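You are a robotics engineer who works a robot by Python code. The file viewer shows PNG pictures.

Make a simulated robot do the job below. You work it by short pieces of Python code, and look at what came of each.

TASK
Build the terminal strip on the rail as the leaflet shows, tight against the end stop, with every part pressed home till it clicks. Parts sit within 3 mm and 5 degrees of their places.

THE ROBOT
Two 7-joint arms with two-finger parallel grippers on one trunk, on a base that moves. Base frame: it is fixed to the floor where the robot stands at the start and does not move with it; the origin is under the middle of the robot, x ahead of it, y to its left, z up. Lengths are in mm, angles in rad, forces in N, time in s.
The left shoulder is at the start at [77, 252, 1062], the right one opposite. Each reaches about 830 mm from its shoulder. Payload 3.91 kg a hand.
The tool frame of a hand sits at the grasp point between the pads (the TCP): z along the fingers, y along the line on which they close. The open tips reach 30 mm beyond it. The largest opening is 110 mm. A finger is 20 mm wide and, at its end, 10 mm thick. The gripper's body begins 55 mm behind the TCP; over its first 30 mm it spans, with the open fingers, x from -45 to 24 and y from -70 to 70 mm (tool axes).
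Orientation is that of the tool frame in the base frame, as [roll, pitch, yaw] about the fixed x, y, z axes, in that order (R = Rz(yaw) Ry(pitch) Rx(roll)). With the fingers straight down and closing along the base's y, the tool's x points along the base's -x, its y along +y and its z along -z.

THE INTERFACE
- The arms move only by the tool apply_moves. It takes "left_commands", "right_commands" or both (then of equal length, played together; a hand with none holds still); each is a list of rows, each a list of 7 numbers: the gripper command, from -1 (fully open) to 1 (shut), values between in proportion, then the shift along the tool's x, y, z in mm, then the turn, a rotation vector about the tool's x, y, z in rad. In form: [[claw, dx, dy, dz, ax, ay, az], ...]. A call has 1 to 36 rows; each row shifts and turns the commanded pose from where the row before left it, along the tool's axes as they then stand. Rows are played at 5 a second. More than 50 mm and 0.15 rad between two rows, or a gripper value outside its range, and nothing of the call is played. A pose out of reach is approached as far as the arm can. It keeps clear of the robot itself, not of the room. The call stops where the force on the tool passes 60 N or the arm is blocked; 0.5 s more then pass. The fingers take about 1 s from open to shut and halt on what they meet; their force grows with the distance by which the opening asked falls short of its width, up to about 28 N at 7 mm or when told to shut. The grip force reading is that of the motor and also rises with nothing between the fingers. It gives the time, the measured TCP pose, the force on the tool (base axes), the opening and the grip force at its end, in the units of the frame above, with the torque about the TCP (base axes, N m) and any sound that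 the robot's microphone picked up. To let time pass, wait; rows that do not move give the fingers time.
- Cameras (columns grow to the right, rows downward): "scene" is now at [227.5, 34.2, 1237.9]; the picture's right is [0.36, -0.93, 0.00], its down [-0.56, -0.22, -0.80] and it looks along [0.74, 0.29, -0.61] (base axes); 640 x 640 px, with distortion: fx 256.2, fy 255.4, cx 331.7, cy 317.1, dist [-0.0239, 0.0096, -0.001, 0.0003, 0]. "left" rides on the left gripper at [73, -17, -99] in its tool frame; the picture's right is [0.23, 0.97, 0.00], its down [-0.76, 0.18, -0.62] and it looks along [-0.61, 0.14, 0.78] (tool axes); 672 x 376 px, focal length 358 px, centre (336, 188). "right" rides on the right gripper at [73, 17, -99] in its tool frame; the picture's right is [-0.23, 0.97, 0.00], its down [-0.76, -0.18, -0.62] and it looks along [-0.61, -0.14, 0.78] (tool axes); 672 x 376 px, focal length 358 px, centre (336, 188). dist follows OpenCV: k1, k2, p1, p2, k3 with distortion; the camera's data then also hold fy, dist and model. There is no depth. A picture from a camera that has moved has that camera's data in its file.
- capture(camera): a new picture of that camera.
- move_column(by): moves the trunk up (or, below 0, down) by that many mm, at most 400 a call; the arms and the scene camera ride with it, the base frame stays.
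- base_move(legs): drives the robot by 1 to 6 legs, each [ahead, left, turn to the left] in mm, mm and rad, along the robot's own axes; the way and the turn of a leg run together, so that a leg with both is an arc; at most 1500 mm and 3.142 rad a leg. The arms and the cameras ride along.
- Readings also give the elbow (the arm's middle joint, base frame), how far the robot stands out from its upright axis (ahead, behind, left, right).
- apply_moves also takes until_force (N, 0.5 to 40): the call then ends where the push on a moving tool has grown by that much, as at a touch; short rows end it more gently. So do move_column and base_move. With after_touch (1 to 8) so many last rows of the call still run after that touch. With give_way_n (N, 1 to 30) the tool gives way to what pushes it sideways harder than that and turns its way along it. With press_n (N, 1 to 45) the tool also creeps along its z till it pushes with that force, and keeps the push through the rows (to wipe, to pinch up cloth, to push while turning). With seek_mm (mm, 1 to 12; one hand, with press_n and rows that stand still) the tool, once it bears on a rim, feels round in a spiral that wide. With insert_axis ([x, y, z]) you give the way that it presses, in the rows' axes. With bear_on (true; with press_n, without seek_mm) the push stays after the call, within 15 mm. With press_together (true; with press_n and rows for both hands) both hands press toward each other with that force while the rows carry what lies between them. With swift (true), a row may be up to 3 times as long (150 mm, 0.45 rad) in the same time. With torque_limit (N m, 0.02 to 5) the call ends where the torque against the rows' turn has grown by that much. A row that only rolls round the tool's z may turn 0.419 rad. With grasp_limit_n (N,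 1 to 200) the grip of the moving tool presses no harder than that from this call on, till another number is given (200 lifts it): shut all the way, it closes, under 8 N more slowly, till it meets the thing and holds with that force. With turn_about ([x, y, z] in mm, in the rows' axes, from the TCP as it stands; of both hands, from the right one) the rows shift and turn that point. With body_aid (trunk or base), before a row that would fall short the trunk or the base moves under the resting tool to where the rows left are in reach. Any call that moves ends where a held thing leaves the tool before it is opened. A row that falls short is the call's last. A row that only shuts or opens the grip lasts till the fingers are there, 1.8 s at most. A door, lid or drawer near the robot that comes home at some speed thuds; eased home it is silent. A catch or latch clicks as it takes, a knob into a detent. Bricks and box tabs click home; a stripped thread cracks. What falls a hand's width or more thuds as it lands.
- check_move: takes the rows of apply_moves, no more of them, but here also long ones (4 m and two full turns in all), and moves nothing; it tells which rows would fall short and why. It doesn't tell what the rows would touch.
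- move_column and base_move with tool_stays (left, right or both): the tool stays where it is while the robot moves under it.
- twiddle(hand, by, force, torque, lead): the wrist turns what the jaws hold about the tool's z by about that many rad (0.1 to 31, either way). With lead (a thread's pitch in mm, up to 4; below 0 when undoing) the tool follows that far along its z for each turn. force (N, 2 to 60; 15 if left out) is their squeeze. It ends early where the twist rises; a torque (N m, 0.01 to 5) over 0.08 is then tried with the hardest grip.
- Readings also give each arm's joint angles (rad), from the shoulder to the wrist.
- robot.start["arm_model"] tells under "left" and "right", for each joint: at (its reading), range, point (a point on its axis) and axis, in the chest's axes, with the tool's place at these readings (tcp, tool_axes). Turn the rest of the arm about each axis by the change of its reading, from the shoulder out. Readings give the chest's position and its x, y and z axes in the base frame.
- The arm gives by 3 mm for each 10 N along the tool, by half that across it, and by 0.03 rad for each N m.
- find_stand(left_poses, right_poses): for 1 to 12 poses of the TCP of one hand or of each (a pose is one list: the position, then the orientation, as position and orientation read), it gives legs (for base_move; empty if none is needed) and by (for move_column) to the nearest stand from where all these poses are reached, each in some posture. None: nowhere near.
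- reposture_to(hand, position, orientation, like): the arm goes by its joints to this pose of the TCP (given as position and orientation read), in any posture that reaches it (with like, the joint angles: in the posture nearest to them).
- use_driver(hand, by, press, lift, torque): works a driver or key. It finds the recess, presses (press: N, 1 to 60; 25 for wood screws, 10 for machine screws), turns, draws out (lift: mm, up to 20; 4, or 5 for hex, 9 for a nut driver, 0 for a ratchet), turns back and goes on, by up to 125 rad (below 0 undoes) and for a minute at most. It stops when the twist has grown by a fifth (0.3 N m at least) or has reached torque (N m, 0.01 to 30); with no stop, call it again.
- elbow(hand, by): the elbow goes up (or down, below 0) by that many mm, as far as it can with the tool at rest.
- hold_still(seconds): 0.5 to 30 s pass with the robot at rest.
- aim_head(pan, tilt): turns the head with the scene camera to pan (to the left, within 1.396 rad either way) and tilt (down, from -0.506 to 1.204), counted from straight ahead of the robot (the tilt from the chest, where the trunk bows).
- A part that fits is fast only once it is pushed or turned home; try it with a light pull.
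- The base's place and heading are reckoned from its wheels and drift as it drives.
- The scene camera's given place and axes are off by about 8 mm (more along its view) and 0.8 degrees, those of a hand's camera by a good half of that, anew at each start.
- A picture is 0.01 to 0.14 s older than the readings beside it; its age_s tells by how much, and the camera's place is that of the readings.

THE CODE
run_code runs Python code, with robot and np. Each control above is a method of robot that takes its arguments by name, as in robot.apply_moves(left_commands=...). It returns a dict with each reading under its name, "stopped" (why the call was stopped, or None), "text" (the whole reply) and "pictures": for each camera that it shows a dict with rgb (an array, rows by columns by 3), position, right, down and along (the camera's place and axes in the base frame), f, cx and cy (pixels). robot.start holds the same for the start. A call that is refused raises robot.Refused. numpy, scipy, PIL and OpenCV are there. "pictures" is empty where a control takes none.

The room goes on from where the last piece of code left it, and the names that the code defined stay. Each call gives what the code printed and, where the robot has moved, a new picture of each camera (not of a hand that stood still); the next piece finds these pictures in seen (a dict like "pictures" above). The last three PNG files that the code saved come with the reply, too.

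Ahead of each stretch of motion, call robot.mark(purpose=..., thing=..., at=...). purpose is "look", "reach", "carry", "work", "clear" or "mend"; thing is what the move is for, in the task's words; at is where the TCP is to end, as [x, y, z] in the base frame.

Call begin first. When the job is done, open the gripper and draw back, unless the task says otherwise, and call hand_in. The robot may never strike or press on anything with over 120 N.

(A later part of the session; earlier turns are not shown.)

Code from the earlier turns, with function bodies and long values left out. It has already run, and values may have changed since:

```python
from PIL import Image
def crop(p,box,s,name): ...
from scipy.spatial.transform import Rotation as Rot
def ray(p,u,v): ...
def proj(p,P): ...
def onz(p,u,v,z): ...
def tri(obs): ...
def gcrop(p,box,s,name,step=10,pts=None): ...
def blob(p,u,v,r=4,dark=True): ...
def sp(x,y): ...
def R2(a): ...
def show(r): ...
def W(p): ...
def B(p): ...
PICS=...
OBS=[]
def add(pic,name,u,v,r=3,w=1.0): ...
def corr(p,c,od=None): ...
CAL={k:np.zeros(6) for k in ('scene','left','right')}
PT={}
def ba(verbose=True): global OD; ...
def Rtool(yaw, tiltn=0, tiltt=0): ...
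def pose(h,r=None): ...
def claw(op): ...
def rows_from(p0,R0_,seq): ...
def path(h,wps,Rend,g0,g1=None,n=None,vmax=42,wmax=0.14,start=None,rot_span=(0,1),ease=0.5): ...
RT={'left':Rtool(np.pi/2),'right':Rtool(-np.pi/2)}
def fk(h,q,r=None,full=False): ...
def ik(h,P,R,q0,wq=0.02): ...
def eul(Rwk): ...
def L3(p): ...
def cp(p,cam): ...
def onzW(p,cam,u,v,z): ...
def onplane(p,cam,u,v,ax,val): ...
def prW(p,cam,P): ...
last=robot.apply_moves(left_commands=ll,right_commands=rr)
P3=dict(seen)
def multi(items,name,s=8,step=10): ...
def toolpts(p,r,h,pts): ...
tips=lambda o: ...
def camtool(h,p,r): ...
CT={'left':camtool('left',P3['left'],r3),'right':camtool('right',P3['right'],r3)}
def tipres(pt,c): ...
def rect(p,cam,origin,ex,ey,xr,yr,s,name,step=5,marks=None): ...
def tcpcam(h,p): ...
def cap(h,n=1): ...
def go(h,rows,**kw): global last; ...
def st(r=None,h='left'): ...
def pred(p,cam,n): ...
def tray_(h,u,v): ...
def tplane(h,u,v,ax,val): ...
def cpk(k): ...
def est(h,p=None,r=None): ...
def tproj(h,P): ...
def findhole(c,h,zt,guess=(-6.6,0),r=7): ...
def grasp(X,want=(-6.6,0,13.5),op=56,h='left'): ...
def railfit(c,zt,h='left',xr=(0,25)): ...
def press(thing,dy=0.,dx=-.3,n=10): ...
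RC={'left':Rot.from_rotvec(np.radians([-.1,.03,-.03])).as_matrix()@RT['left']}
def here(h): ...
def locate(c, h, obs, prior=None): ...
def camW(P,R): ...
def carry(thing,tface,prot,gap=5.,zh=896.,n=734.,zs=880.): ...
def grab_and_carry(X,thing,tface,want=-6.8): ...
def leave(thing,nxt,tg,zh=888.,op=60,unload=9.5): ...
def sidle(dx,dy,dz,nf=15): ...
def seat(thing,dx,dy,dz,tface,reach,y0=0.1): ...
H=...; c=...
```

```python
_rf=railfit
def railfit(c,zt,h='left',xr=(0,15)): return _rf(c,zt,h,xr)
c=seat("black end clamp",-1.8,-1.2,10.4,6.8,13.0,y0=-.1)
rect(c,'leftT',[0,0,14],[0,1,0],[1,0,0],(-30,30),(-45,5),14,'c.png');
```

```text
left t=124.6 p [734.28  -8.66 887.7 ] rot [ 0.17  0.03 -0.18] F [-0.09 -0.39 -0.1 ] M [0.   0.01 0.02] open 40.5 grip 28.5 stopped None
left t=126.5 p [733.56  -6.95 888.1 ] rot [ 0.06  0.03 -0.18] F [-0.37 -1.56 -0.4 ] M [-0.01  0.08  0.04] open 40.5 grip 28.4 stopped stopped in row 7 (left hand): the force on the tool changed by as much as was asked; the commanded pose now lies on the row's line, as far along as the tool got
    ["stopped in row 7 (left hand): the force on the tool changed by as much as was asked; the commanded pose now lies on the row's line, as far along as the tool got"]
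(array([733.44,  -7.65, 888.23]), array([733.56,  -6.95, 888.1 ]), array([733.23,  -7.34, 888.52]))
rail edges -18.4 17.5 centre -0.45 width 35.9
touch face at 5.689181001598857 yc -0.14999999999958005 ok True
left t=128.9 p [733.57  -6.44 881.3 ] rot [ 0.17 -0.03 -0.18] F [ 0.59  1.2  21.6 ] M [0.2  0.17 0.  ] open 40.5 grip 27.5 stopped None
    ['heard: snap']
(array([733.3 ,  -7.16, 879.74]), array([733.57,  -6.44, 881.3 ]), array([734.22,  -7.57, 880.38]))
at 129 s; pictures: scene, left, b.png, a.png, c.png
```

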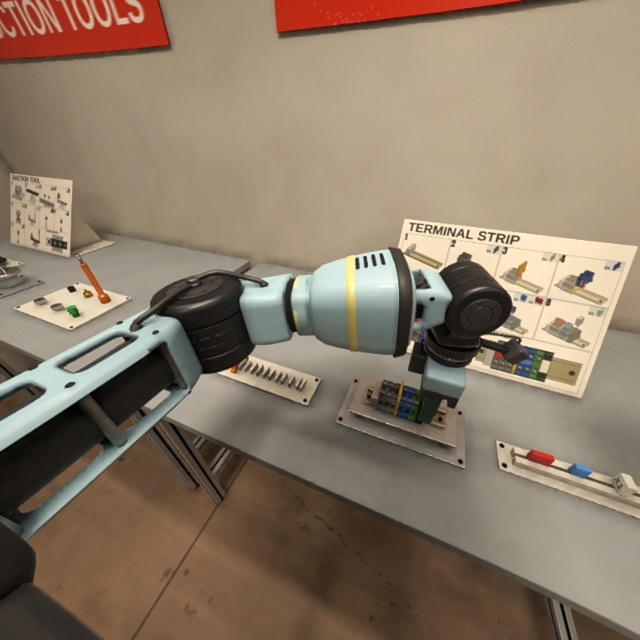

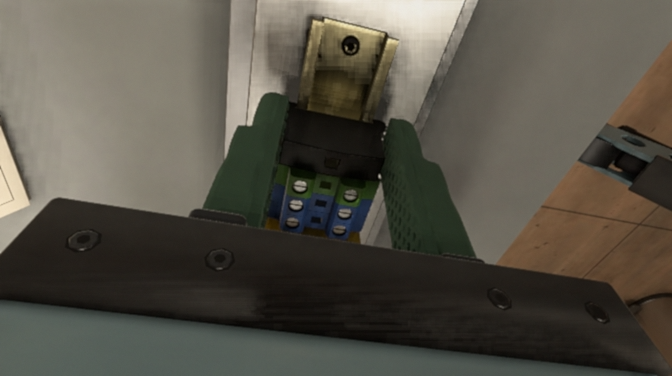

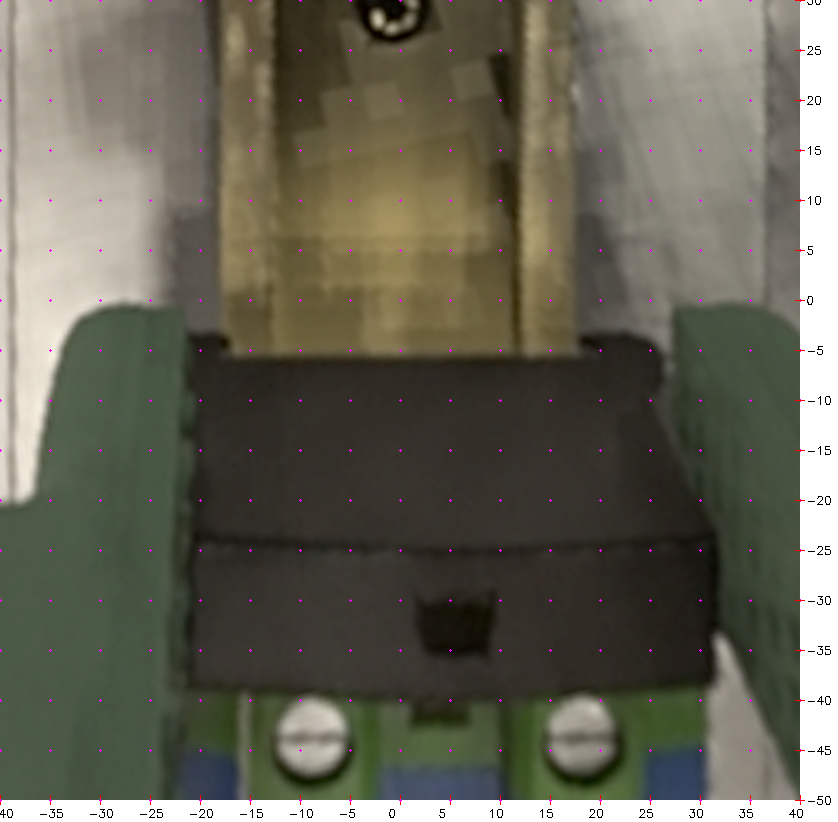

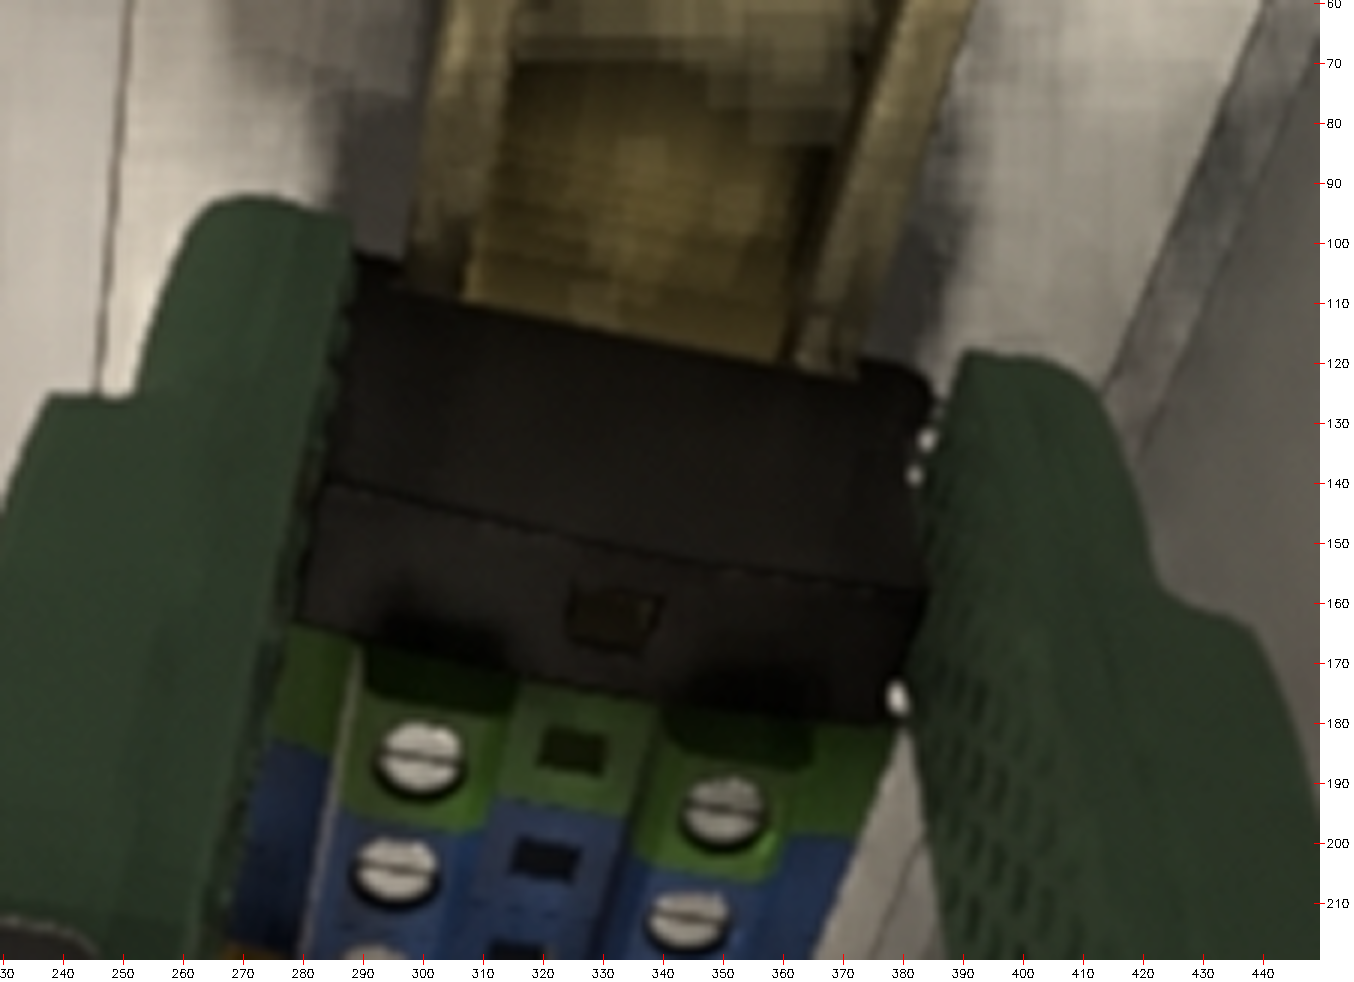

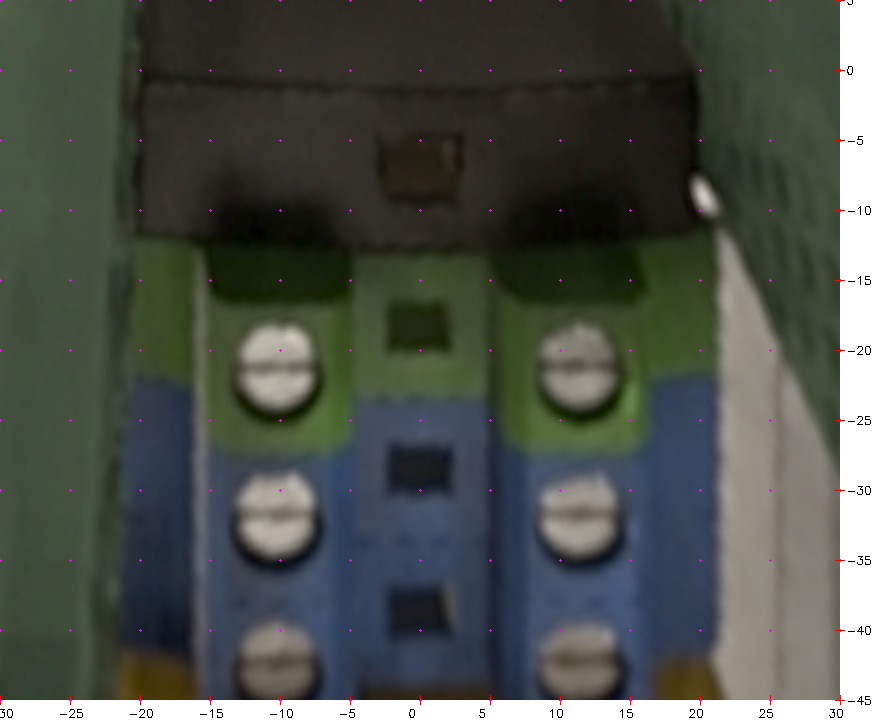

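```python
pairs=dict(red=[((137.1,93.1),(360.5,216.7)),((161.7,87.4),(379.5,210.7)),((165,94),(381.7,216.2)),((141,98.9),(362.5,222.5))],
 blue=[((98.6,101.4),(330.7,228.7)),((113.6,97.4),(343,224.2)),((117.6,104.7),(344.5,229.5)),((102.9,108.3),(332.5,233))],
 mark=[((55,106.7),(300,238)),((63.6,104.6),(307,235.7)),((75.7,120.3),(312.5,245.5))])
for k,v in pairs.items():
    for a,b in v:
        X,e=tri([(cpk('r1'),a[0]-.5,a[1]-.5),(cpk('r0'),b[0]-.5,b[1]-.5)]);print(k,W(X),np.round(e,1))
s=cap('scene',4);gcrop(s,(485,430,640,520),9,'a.png',10)
gcrop(P3['right'],(345,0,435,105),9,'b.png',10)
print(est('right'))
```

```text
red [ 720.05 -196.87  833.59] [2.2 2.2]
red [ 720.59 -169.37  833.63] [1.5 1.5]
red [ 727.43 -168.85  836.75] [0.6 0.6]
red [ 726.79 -196.27  836.62] [0.5 0.5]
blue [ 718.96 -240.59  836.56] [1.1 1.1]
blue [ 718.18 -221.67  837.39] [1.3 1.3]
blue [ 726.7  -223.05  838.01] [0.4 0.4]
blue [ 727.23 -241.75  836.35] [0.6 0.6]
mark [ 712.52 -284.91  841.1 ] [1.3 1.3]
mark [ 712.21 -273.65  841.92] [1.4 1.4]
mark [ 731.54 -275.    841.89] [0.1 0.1]
(array([ 680.02, -254.77, 1040.64]), array([ 678.25, -255.39, 1040.2 ]), array([ 678.96, -256.65, 1040.3 ]), array([[ 0.  ,  1.  ,  0.01],
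       [ 1.  , -0.  , -0.  ],
       [-0.  ,  0.01, -1.  ]]))
at 129 s; pictures: a.png, b.png
```

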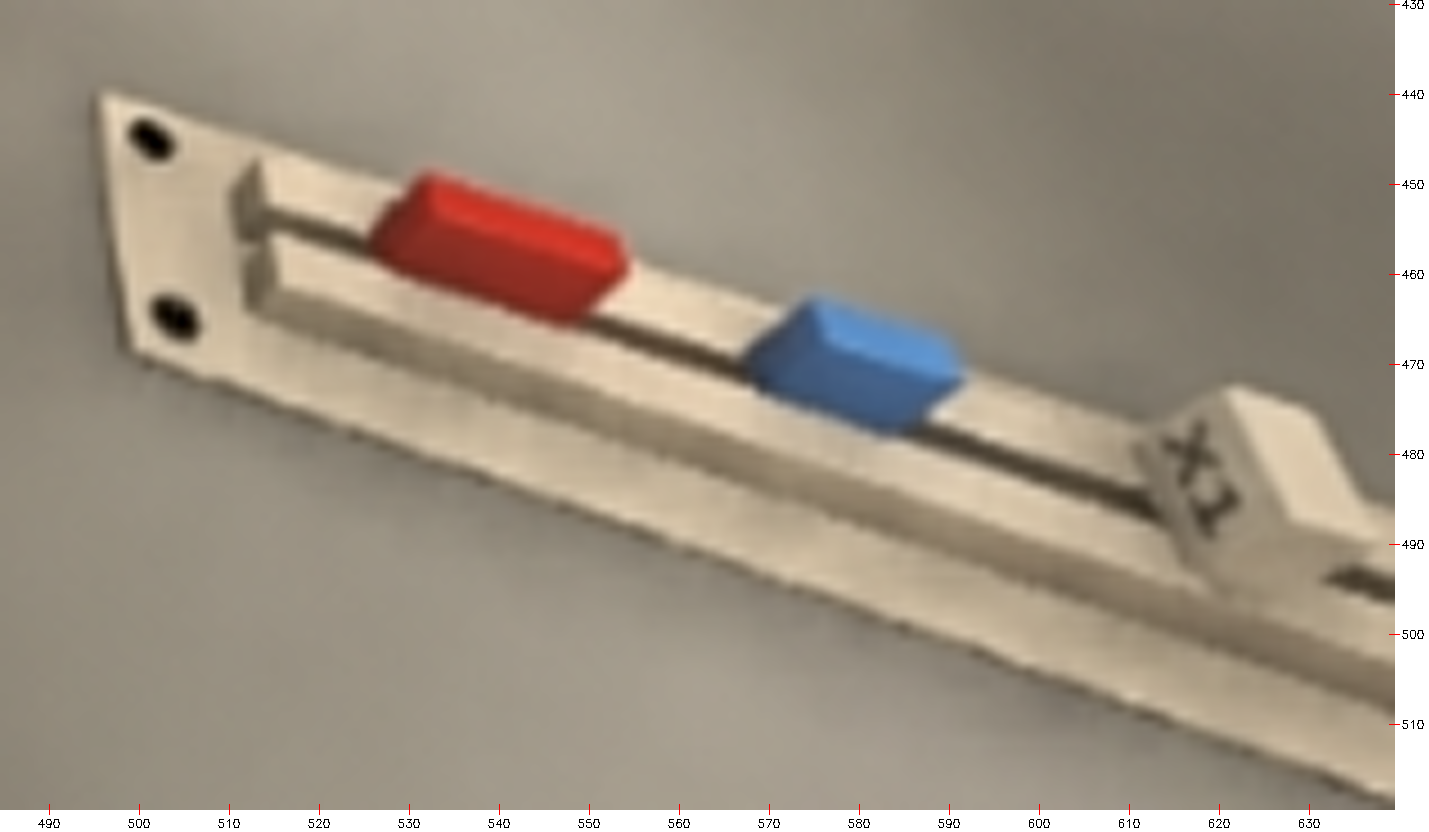

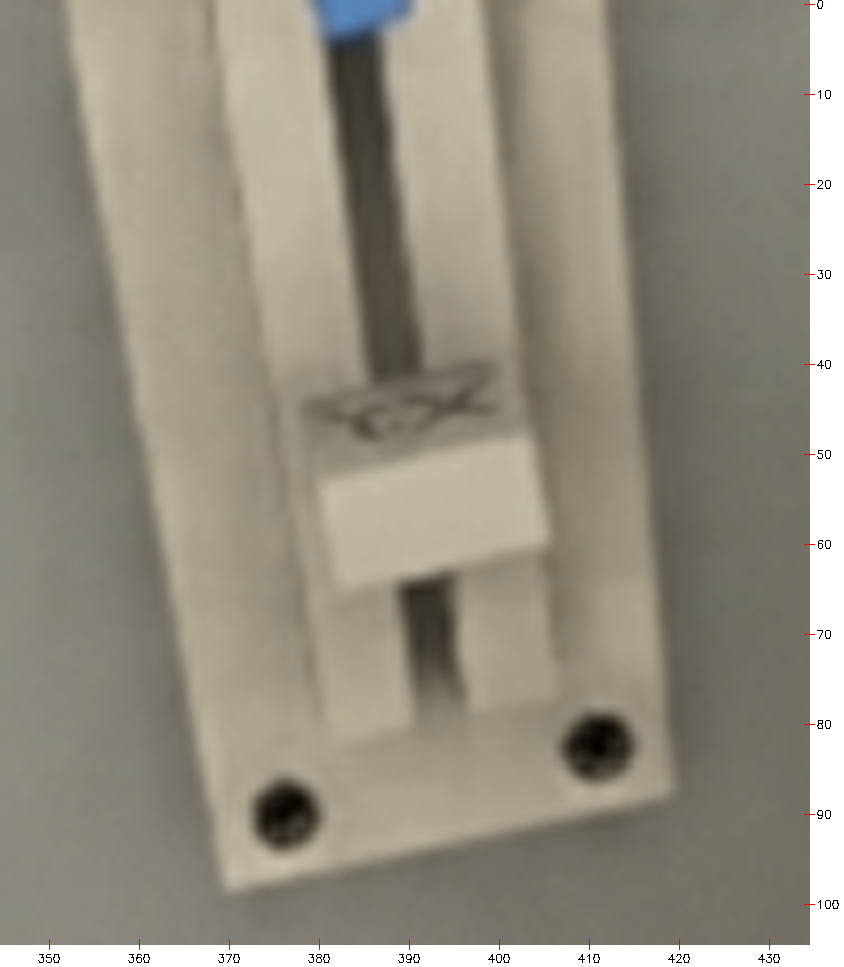

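```python
RC['right']=Rot.from_rotvec(np.radians([-.17,-.32,-.22])).as_matrix()@RT['right']
p=here('left')[0];g=claw(62)
robot.mark(purpose="clear",thing="black end clamp",at=L3(B([650,340,1010])))
go('left',[[1,0,0,-10.6,0,0,0],[g,0,0,0,0,0,0]])
if 'pop' not in last['text']:
    cur=here('left');p=cur[0]
    ll=path('left',[[p[0],p[1],914],[p[0]-3,p[1]+30,945],[690,190,990],[650,340,1010]],cur[1],g,claw(70),start=cur,vmax=45,ease=.8)
    Rn=Rot.from_euler('z',-0.003).as_matrix()@RT['right']
    rr=path('right',[[712,-200,950],[723,-183,888]],Rn,claw(70),claw(40),start=here('right'),n=len(ll),ease=.9)
    print(len(ll),robot.check_move(left_commands=ll,right_commands=rr)['text'])
    robot.mark(purpose="reach",thing="red jumper",at=L3(B([723,-183,853])))
    last=robot.apply_moves(left_commands=ll,right_commands=rr);st();st(h='right')
    RC['right']=Rn
    a,b,c_,R=est('right');print(a,b,c_,np.degrees(Rot.from_matrix(fk('right',last['right_joint angles'])[1]@RT['right'].T).as_rotvec()))
    c=cap('right',3);PICS['r4']=('right',c,1)
    gcrop(c,(270,10,420,230),5,'a.png',10)
```

```text
left t=129.6 p [732.99  -8.46 879.5 ] rot [ 0.17 -0.03 -0.18] F [-0.73 -0.03 -0.5 ] M [0.   0.01 0.  ] open 62.3 grip 0.0 stopped None
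14 every row is in reach
left t=132.9 p [ 651.44  341.36 1013.1 ] rot [ 0.17 -0.03 -0.3 ] F [ 0.31  0.03 -0.6 ] M [ 0.    0.02 -0.01] open 70.5 grip 0.1 stopped None
right t=132.9 p [ 722.38 -183.41  887.6 ] rot [-0.17 -0.21 -0.1 ] F [0.58 0.27 0.1 ] M [0.02 0.01 0.  ] open 39.9 grip 0.1 stopped None
[ 723.19 -183.53  887.19] [ 722.38 -183.41  887.6 ] [ 722.1  -183.92  887.42] [-0.28 -0.24  0.02]
at 133 s; pictures: scene, right, left, a.png
```

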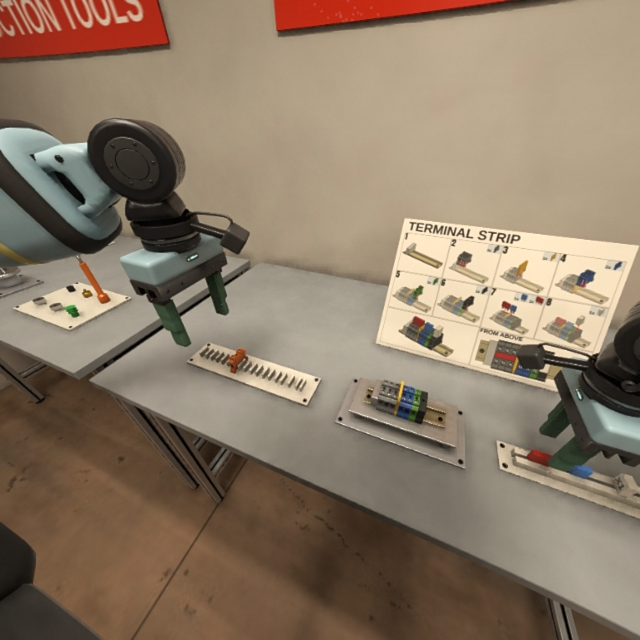

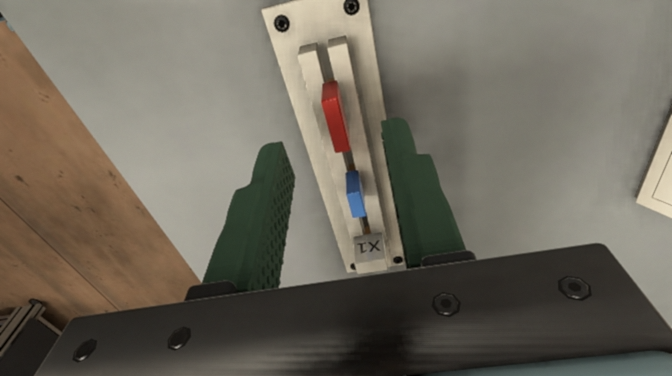

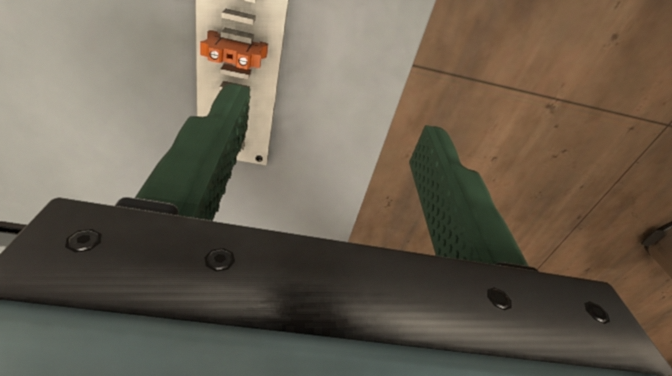

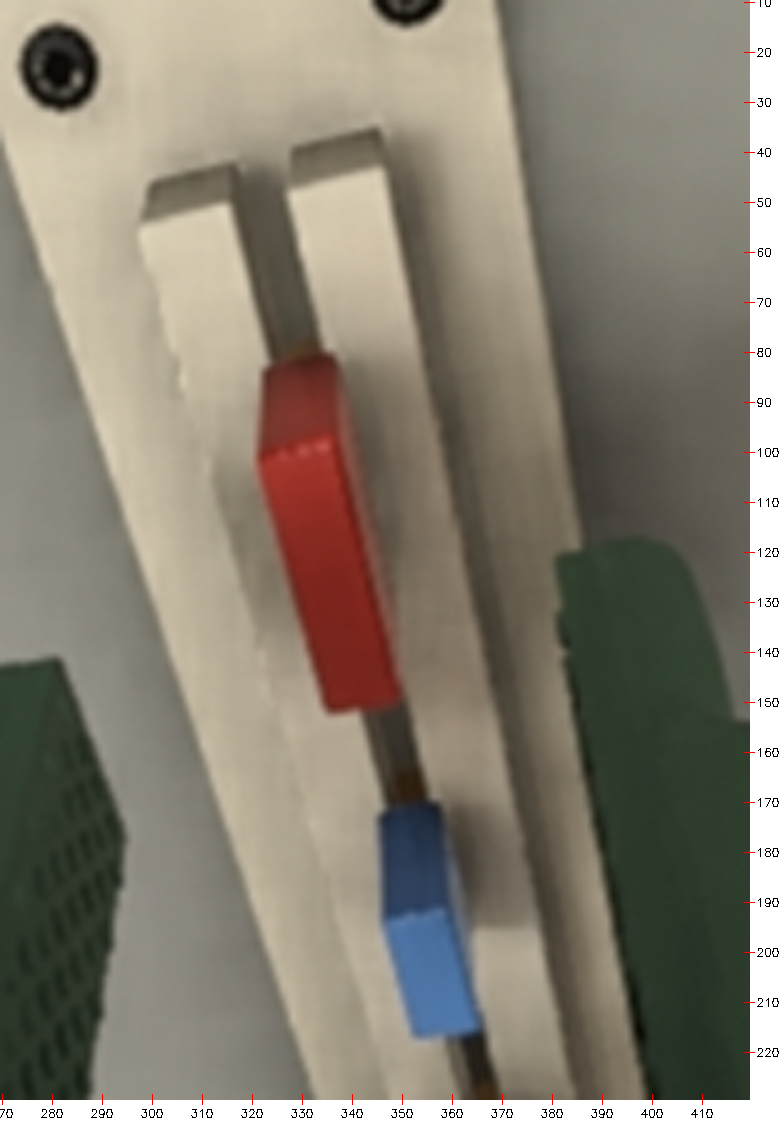

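```python
add('r4','jNL',281.4,23.2,0);add('r4','jFL',351,6.6,0);add('r4','jFR',398,260,5)
for k,names,r4 in (('red',('rNR','rNL','rFL','rFR'),((335,152.4),(321.4,100),(336.3,96.8),(349.6,149.8))),('blue',('uNR','uNL','uFL','uFR'),((352.3,217),(346.2,192.7),(358.8,191),(365.2,215.8)))):
    for n,(a,b),q in zip(names,pairs[k],r4):
        add('r1',n,a[0]-.5,a[1]-.5,0,.4);add('r0',n,b[0]-.5,b[1]-.5,0,.3);add('r4',n,*q,0,.6);PT[n]=np.array([723,-200,836.])
ba(False)
for n in ('jNL','jFL','jNR','jFR','rNR','rNL','rFL','rFR','uNR','uNL','uFL','uFR','g1','rL','rR','tip'): print(n,PT[n])
print(CAL)
P,R,e=locate(c,'right',[(o[1],o[2:4]) for o in OBS if o[0]=='r4' and o[1][0]=='j']);print(P,e);P4r,R4r=P,R
rect(c,'rightT',[0,0,P[2]-835.5],[0,1,0],[1,0,0],(-25,25),(-70,40),9,'b.png');
a=rect(c,'rightT',[15,0,0],[0,1,0],[0,0,-1],(-15,15),(-90,-40),16,None)
b=rect(c,'rightT',[-38.5,0,0],[0,1,0],[0,0,-1],(-15,15),(-90,-40),16,None)
Image.fromarray(np.hstack([a,b])).save('c.png')
```

```text
jNL [ 706.58 -141.26  802.97]
jFL [ 740.52 -141.44  802.99]
jNR [ 705.82 -324.9   803.  ]
jFR [ 739.79 -325.07  802.98]
rNR [ 719.75 -197.52  835.9 ]
rNL [ 720.02 -169.48  835.14]
rFL [ 727.08 -168.71  837.08]
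rFR [ 727.1  -197.59  836.07]
uNR [ 719.42 -242.16  836.15]
uNL [ 719.58 -224.69  835.12]
uFL [ 726.74 -223.61  837.13]
uFR [ 726.89 -242.11  837.04]
g1 [734.1   67.26 863.78]
rL [734.47  90.37 831.6 ]
rR [733.33 -35.18 831.6 ]
tip [ 9.59  0.54 30.01]
{'scene': array([ 6.41, -0.72, 10.79,  0.01,  0.  , -0.01]), 'left': array([-0.65,  4.29, -1.77, -0.  ,  0.  ,  0.  ]), 'right': array([ 0.63, -4.88, -5.25,  0.  , -0.  , -0.  ])}
[ 723.53 -183.24  887.81] [ 0.57  0.76 -0.47 -1.03  0.18  0.42  1.21  0.47  0.51 -0.39 -0.22  0.53]
at 133 s; pictures: b.png, c.png
```

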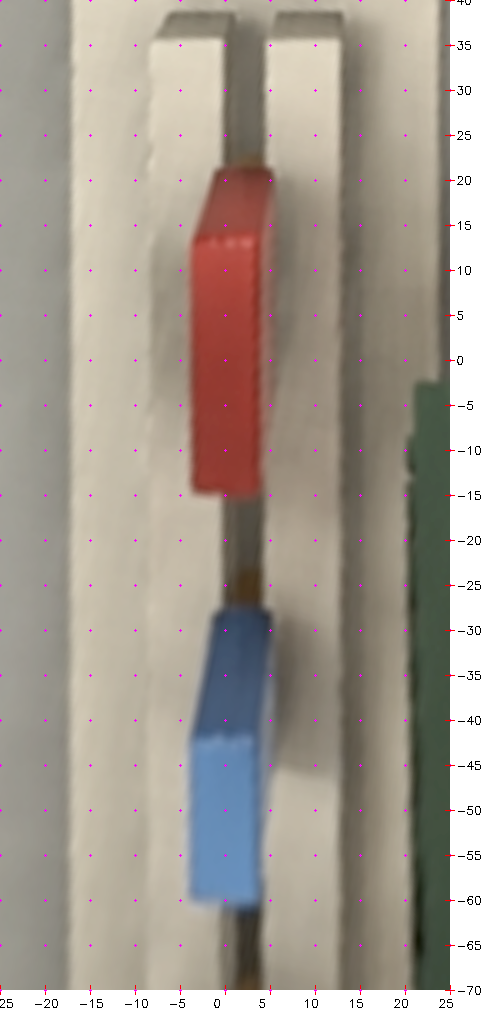

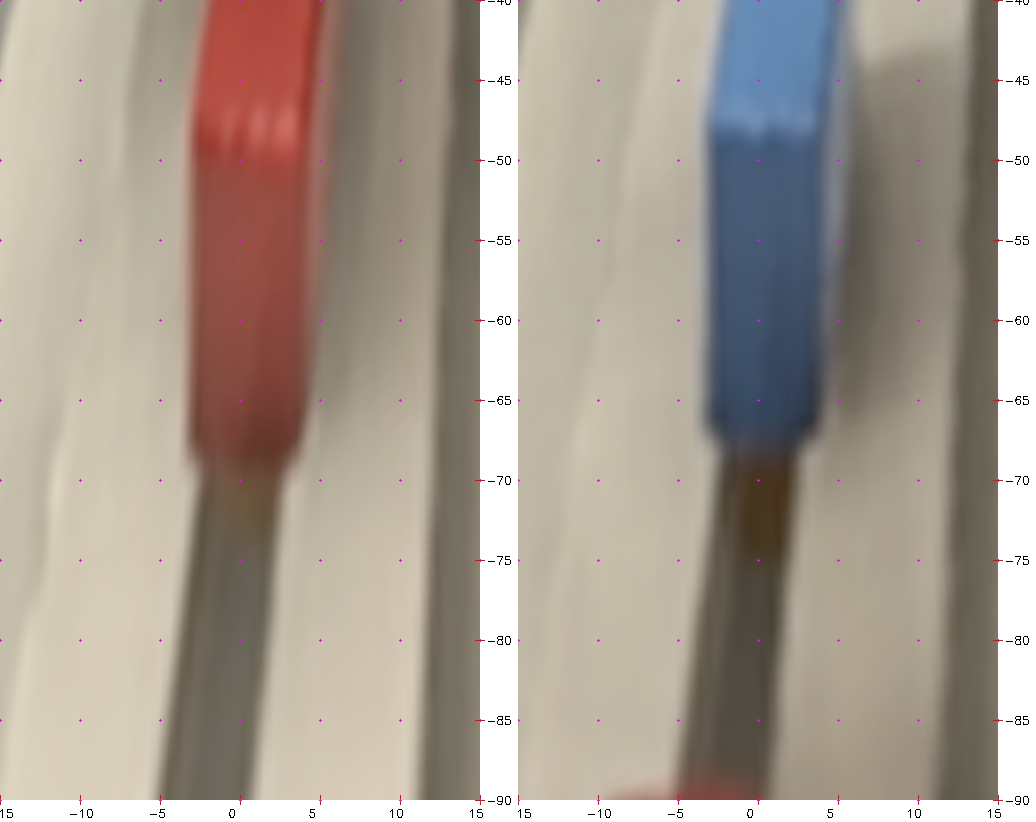

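```python
grasp([-.2,.15,51.8],want=(0,0,18),op=26,h='right')
c=cap('right',3);print(est('right')[:3]);cR=c
gcrop(c,(270,40,420,260),5,'a.png',10)
rect(c,'rightT',[0,0,18],[0,1,0],[1,0,0],(-25,25),(-70,40),9,'b.png');
```

```text
right t=134.3 p [ 723.05 -184.08  852.7 ] rot [ 0.29 -0.09 -0.1 ] F [0.56 0.18 0.2 ] M [-0.01  0.   -0.02] open 7.1 grip 27.7 stopped None
(array([ 723.63, -183.68,  853.95]), array([ 723.05, -184.08,  852.7 ]), array([ 722.54, -184.54,  853.07]))
at 134 s; pictures: scene, right, a.png, b.png
```

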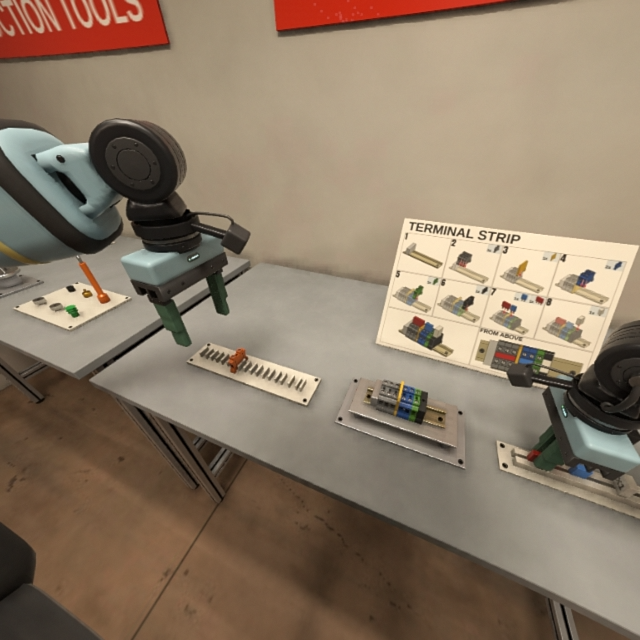

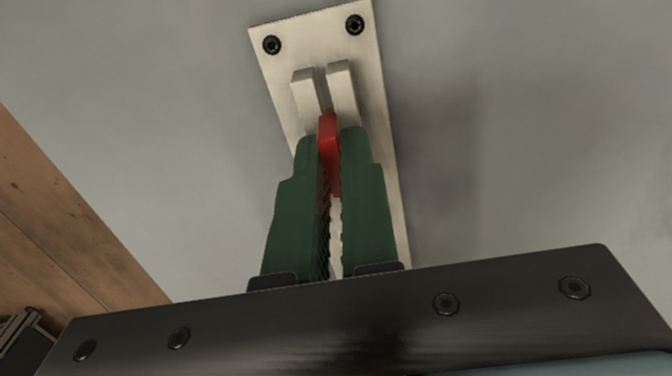

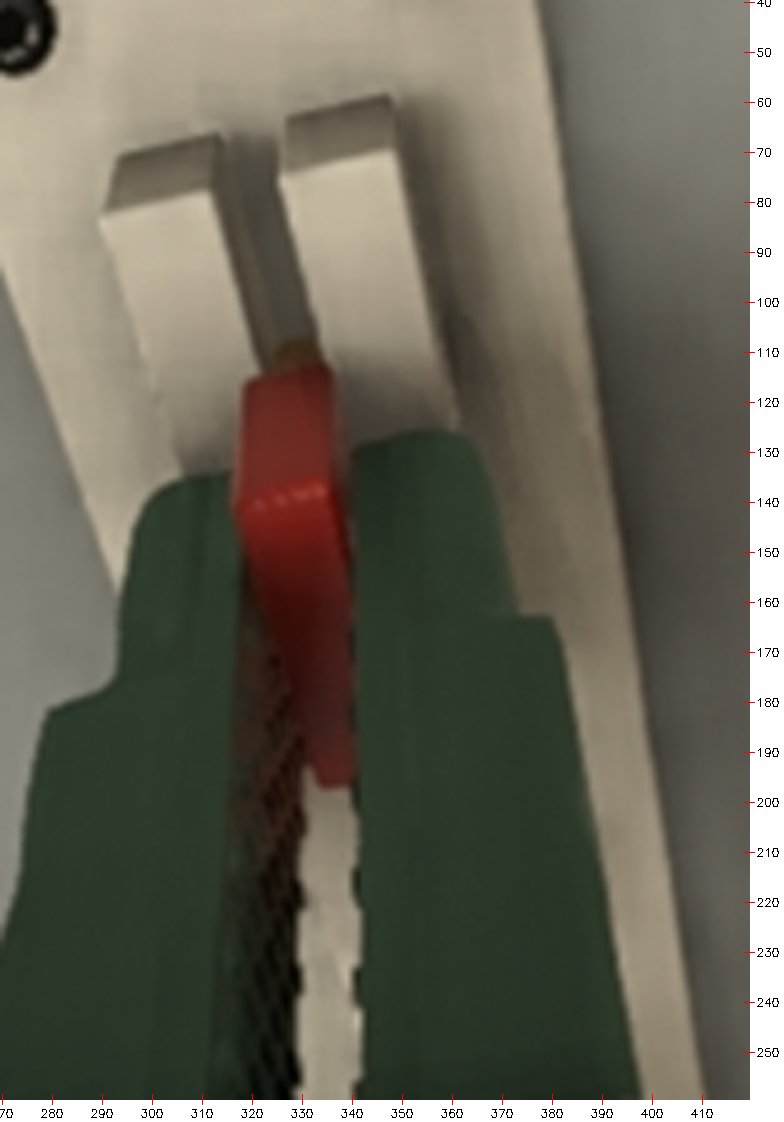

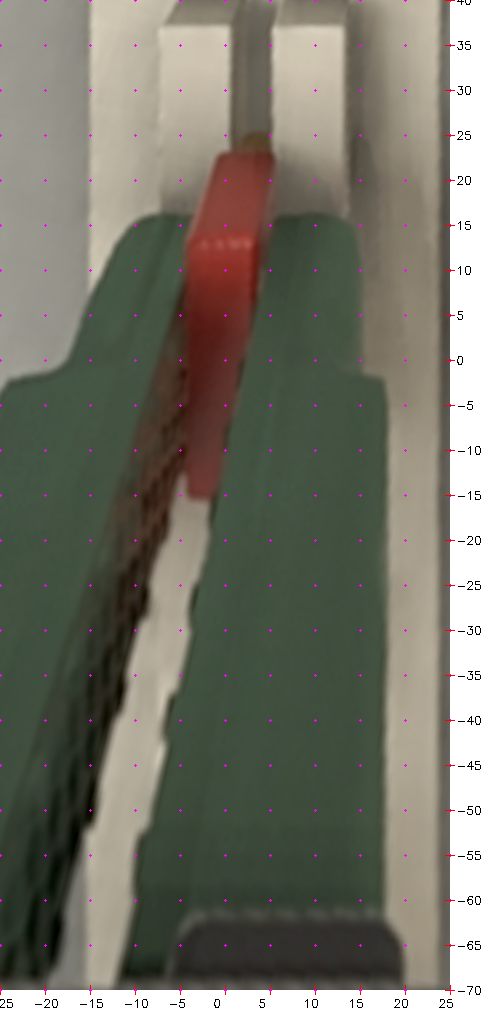

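```python
P,R,e=locate(c,'right',[('jNL',blob(c,271.6,45,12)),('jFL',blob(c,354.5,24.7,12))]);print(P,e)
print([R.T@(PT[n]-P) for n in('rNR','rNL','rFL','rFR')])
def carryR(thing,t,zh,zs,n=734.):
    cur=here('right');p=cur[0]
    rows=path('right',[[p[0],p[1],p[2]+30],[p[0]+1,p[1]+22,925],[729,(p[1]+t)/2,950],[n,t-18,948],[n,t,zh]],cur[1],1,start=cur,vmax=42,ease=.85)
    robot.mark(purpose="carry",thing=thing,at=L3(B([n,t,zs])))
    print(len(rows),robot.check_move(right_commands=rows)['text']);go('right',rows);print(est('right')[:3],last['right_joint angles'])
carryR("red jumper",57.4,929,904)
c=cap('right',3);PICS['r5']=('right',c,1);zt=here('right')[0][2]-866
gcrop(c,(255,30,425,200),6,'a.png',10)
rect(c,'rightT',[0,0,zt],[0,1,0],[1,0,0],(-35,35),(-30,50),11,'b.png');
rect(c,'rightT',[13.5,0,0],[0,1,0],[0,0,-1],(-15,15),(-60,-10),16,'c.png');
```

```text
[ 722.94 -183.78  852.42] [ 0.63 -0.04 -0.65 -0.09 -0.17  0.4  -1.02 -0.06  0.01  0.13]
[array([-13.75,  -3.15,  16.52]), array([14.29, -2.96, 17.28]), array([15.08,  4.1 , 15.34]), array([-13.8 ,   4.2 ,  16.35])]
12 every row is in reach
right t=137.2 p [732.95  58.34 929.1 ] rot [ 0.06  0.15 -0.05] F [-0.44  0.31 -0.7 ] M [0.02 0.04 0.  ] open 7.1 grip 27.9 stopped None
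(array([733.53,  58.91, 929.87]), array([732.95,  58.34, 929.1 ]), array([733.71,  58.44, 928.57])) [2.354, 0.061, -1.682, 1.311, -1.335, 1.532, -0.335]
at 137 s; pictures: scene, right, a.png, b.png, c.png
```

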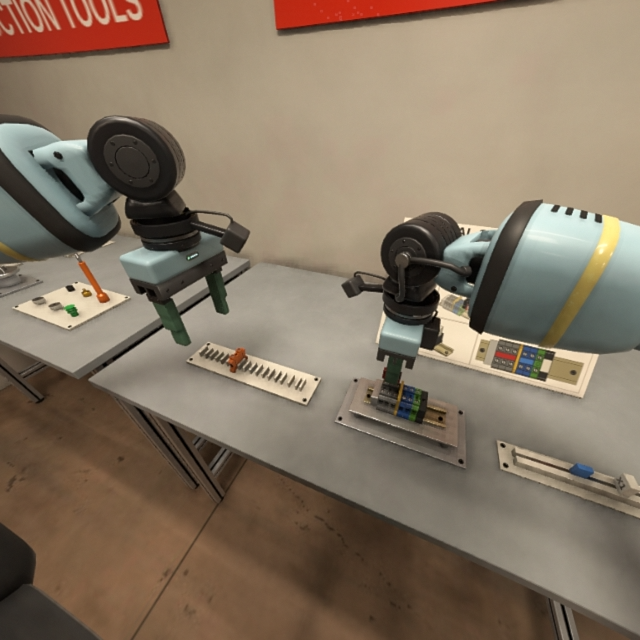

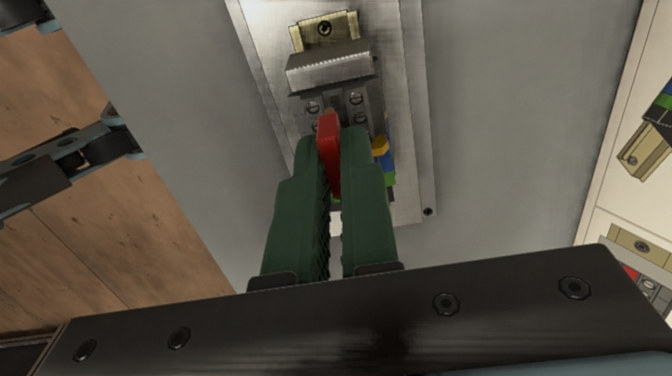

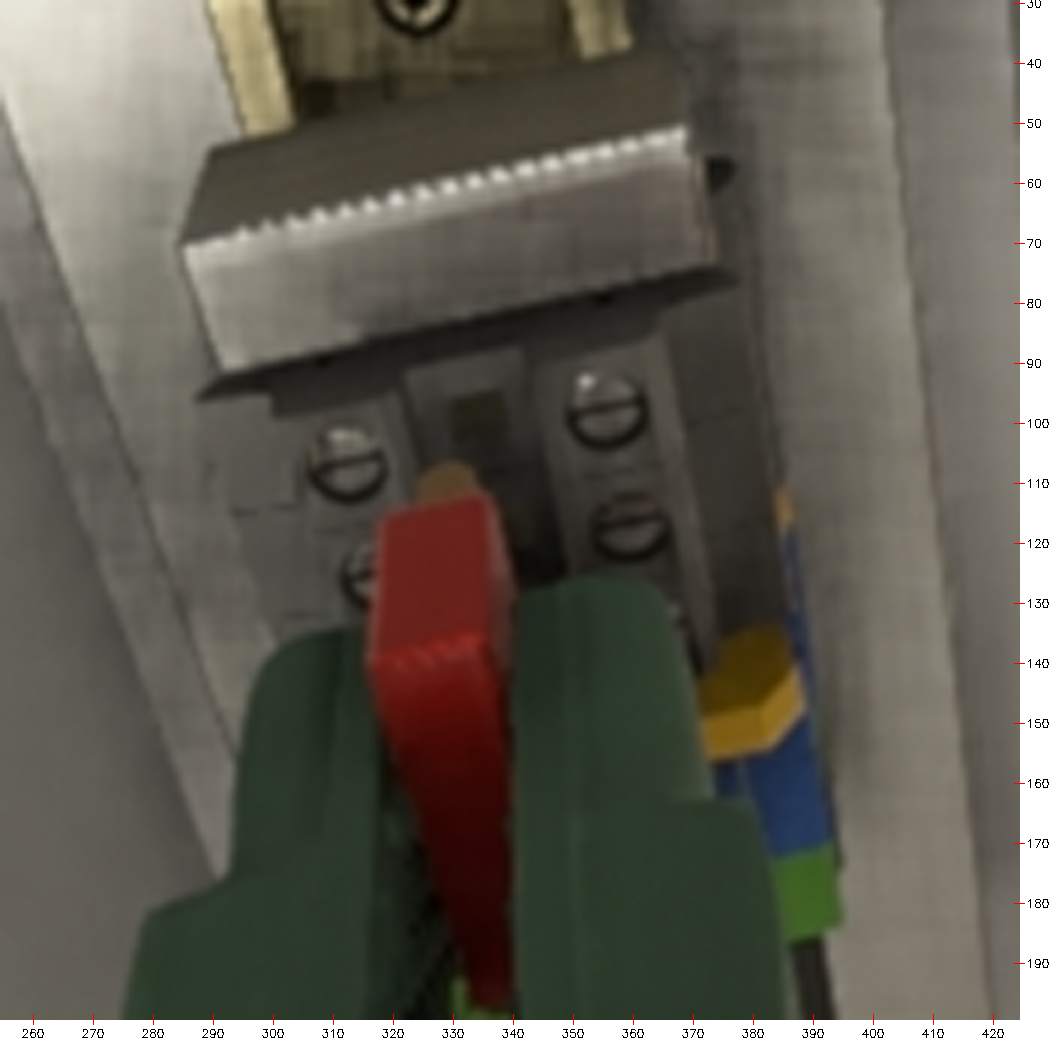

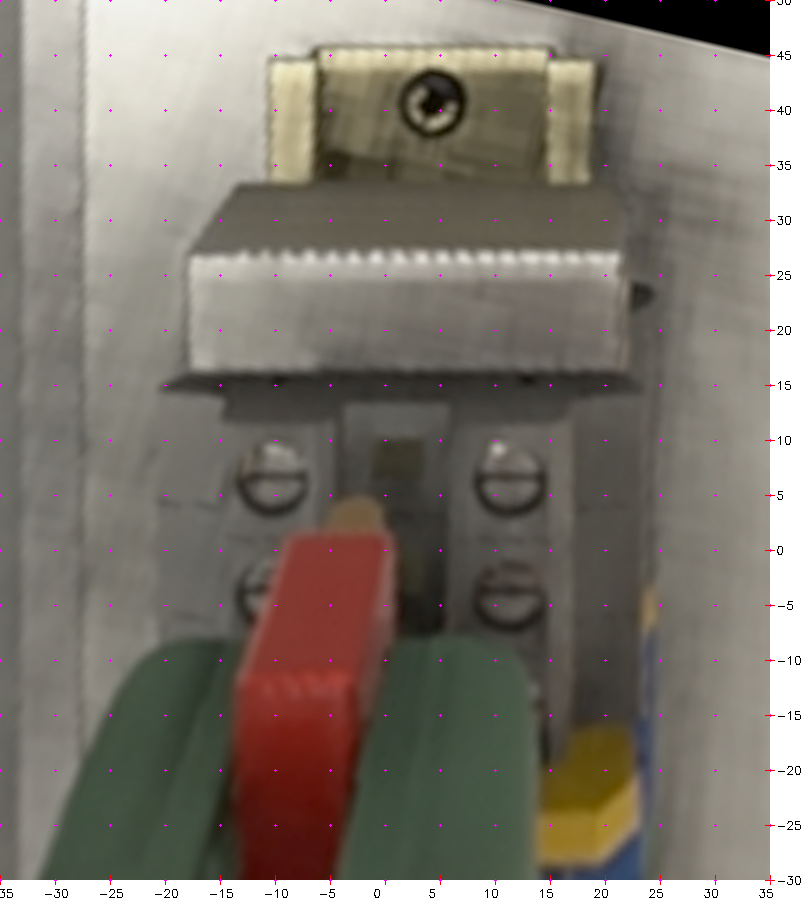

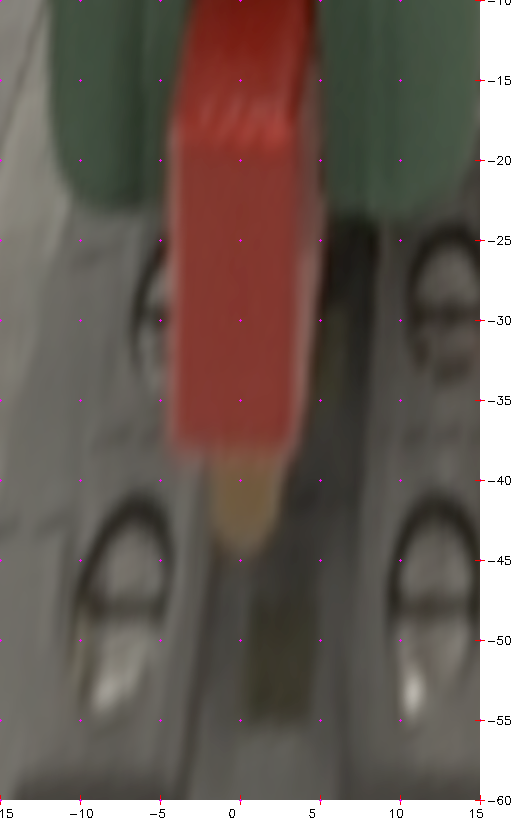

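```python
print(corr(CT['right'],CAL['right'])['position'])
go('right',[[1,-.7,.8,4.5,0,0,0],[1,-.3,.4,4.,0,0,0],[1,0,0,1.5,0,0,0]])
c=cap('right',4);print(est('right')[:3]);zt=here('right')[0][2]-866;print(zt)
gcrop(c,(285,70,385,160),10,'a.png',10)
rect(c,'rightT',[0,0,zt],[0,1,0],[1,0,0],(-25,25),(-10,35),18,'b.png');
```

```text
[ 79.45  19.33 -99.27]
right t=138.1 p [735.12  57.52 920.4 ] rot [ 0.06  0.15 -0.05] F [ 0.36  0.64 -0.1 ] M [0.01 0.01 0.02] open 7.1 grip 28.3 stopped None
(array([735.11,  58.84, 919.35]), array([735.12,  57.52, 920.4 ]), array([736.9 ,  56.85, 919.25]))
53.66632361426116
at 138 s; pictures: scene, right, a.png, b.png
```

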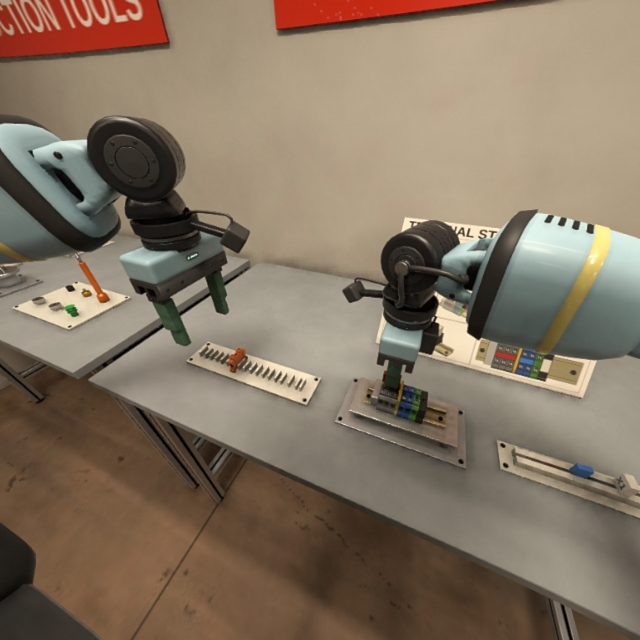

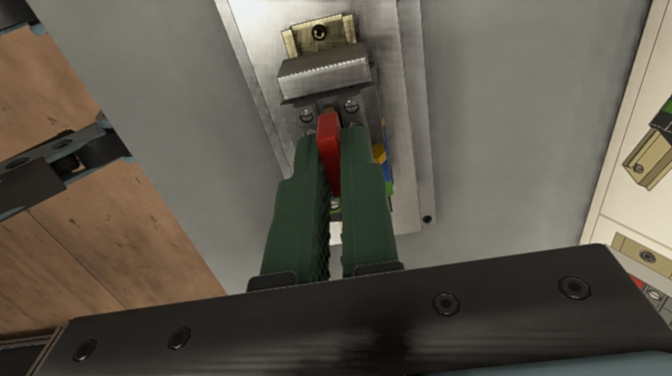

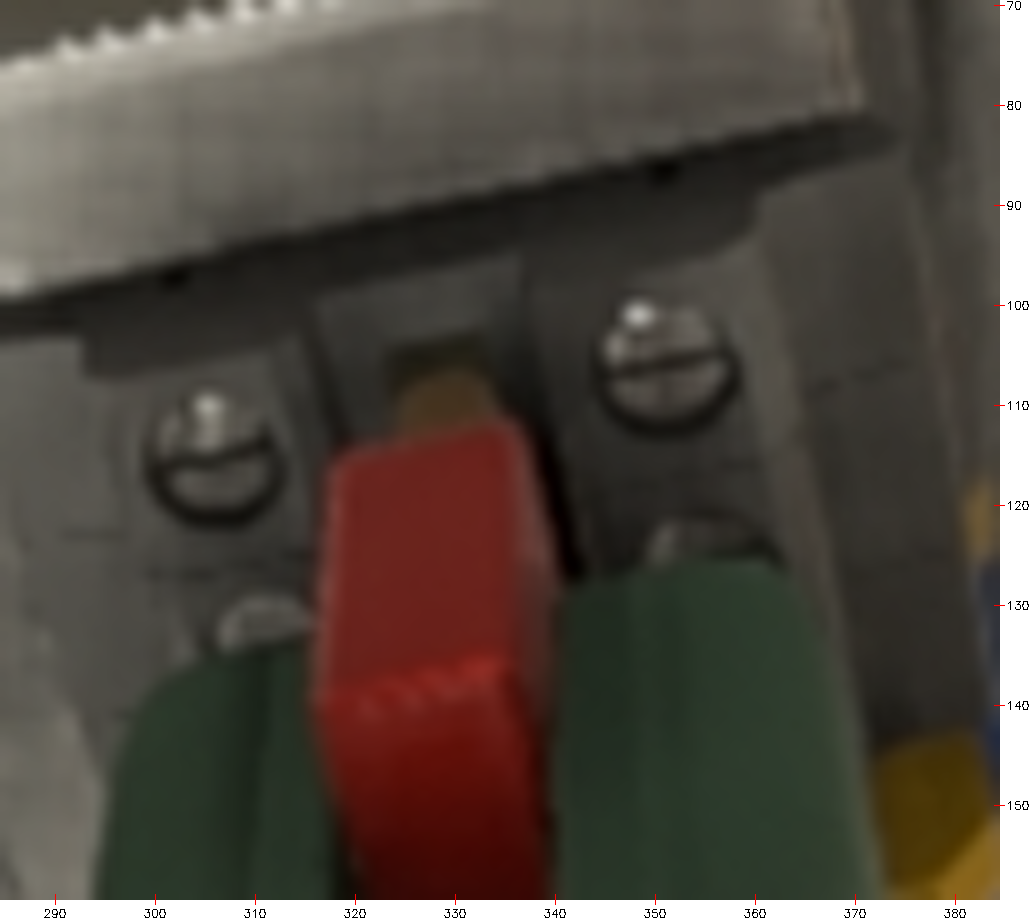

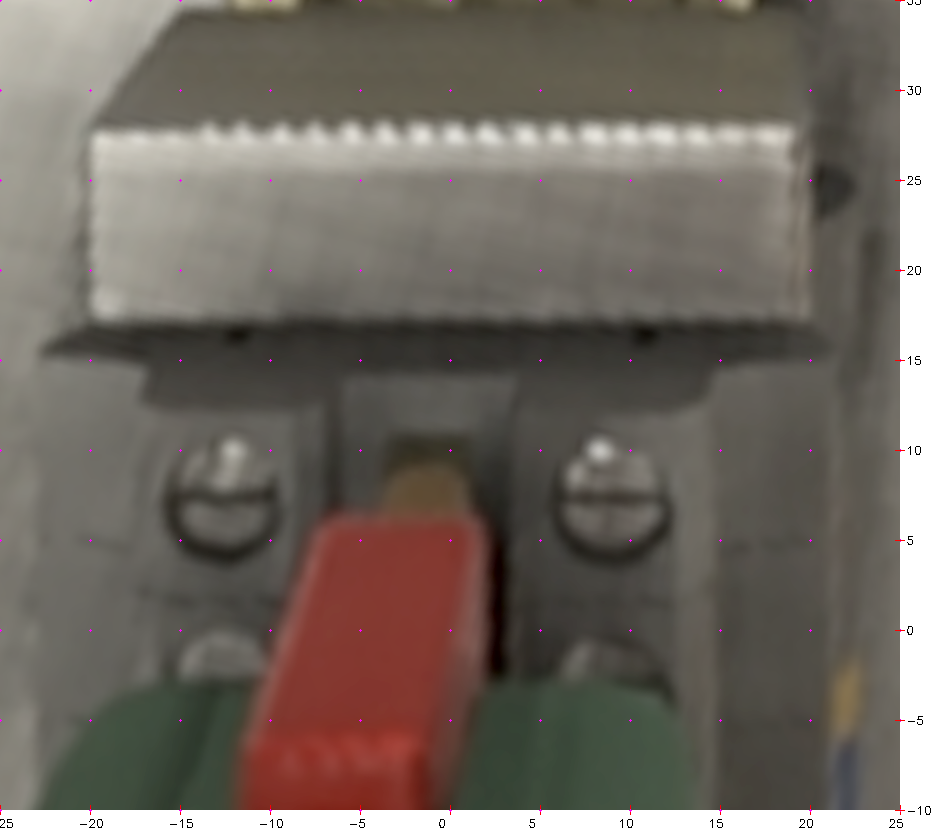

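```python
go('right',[[1,-.4,-.9,1.5,0,0,0],[1,0,0,0,0,0,0]])
c=cap('right',4);print(est('right')[:3]);zt=here('right')[0][2]-866;print(zt)
rect(c,'rightT',[0,0,zt],[0,1,0],[1,0,0],(-25,25),(-10,35),18,'b.png');
```

```text
right t=138.7 p [733.48  56.67 918.1 ] rot [ 0.06  0.15 -0.05] F [ 0.14  0.17 -0.5 ] M [ 0.05 -0.   -0.01] open 7.1 grip 27.8 stopped None
(array([734.13,  57.69, 917.84]), array([733.48,  56.67, 918.1 ]), array([734.83,  56.42, 917.13]))
51.68996649758844
at 139 s; pictures: scene, b.png
```

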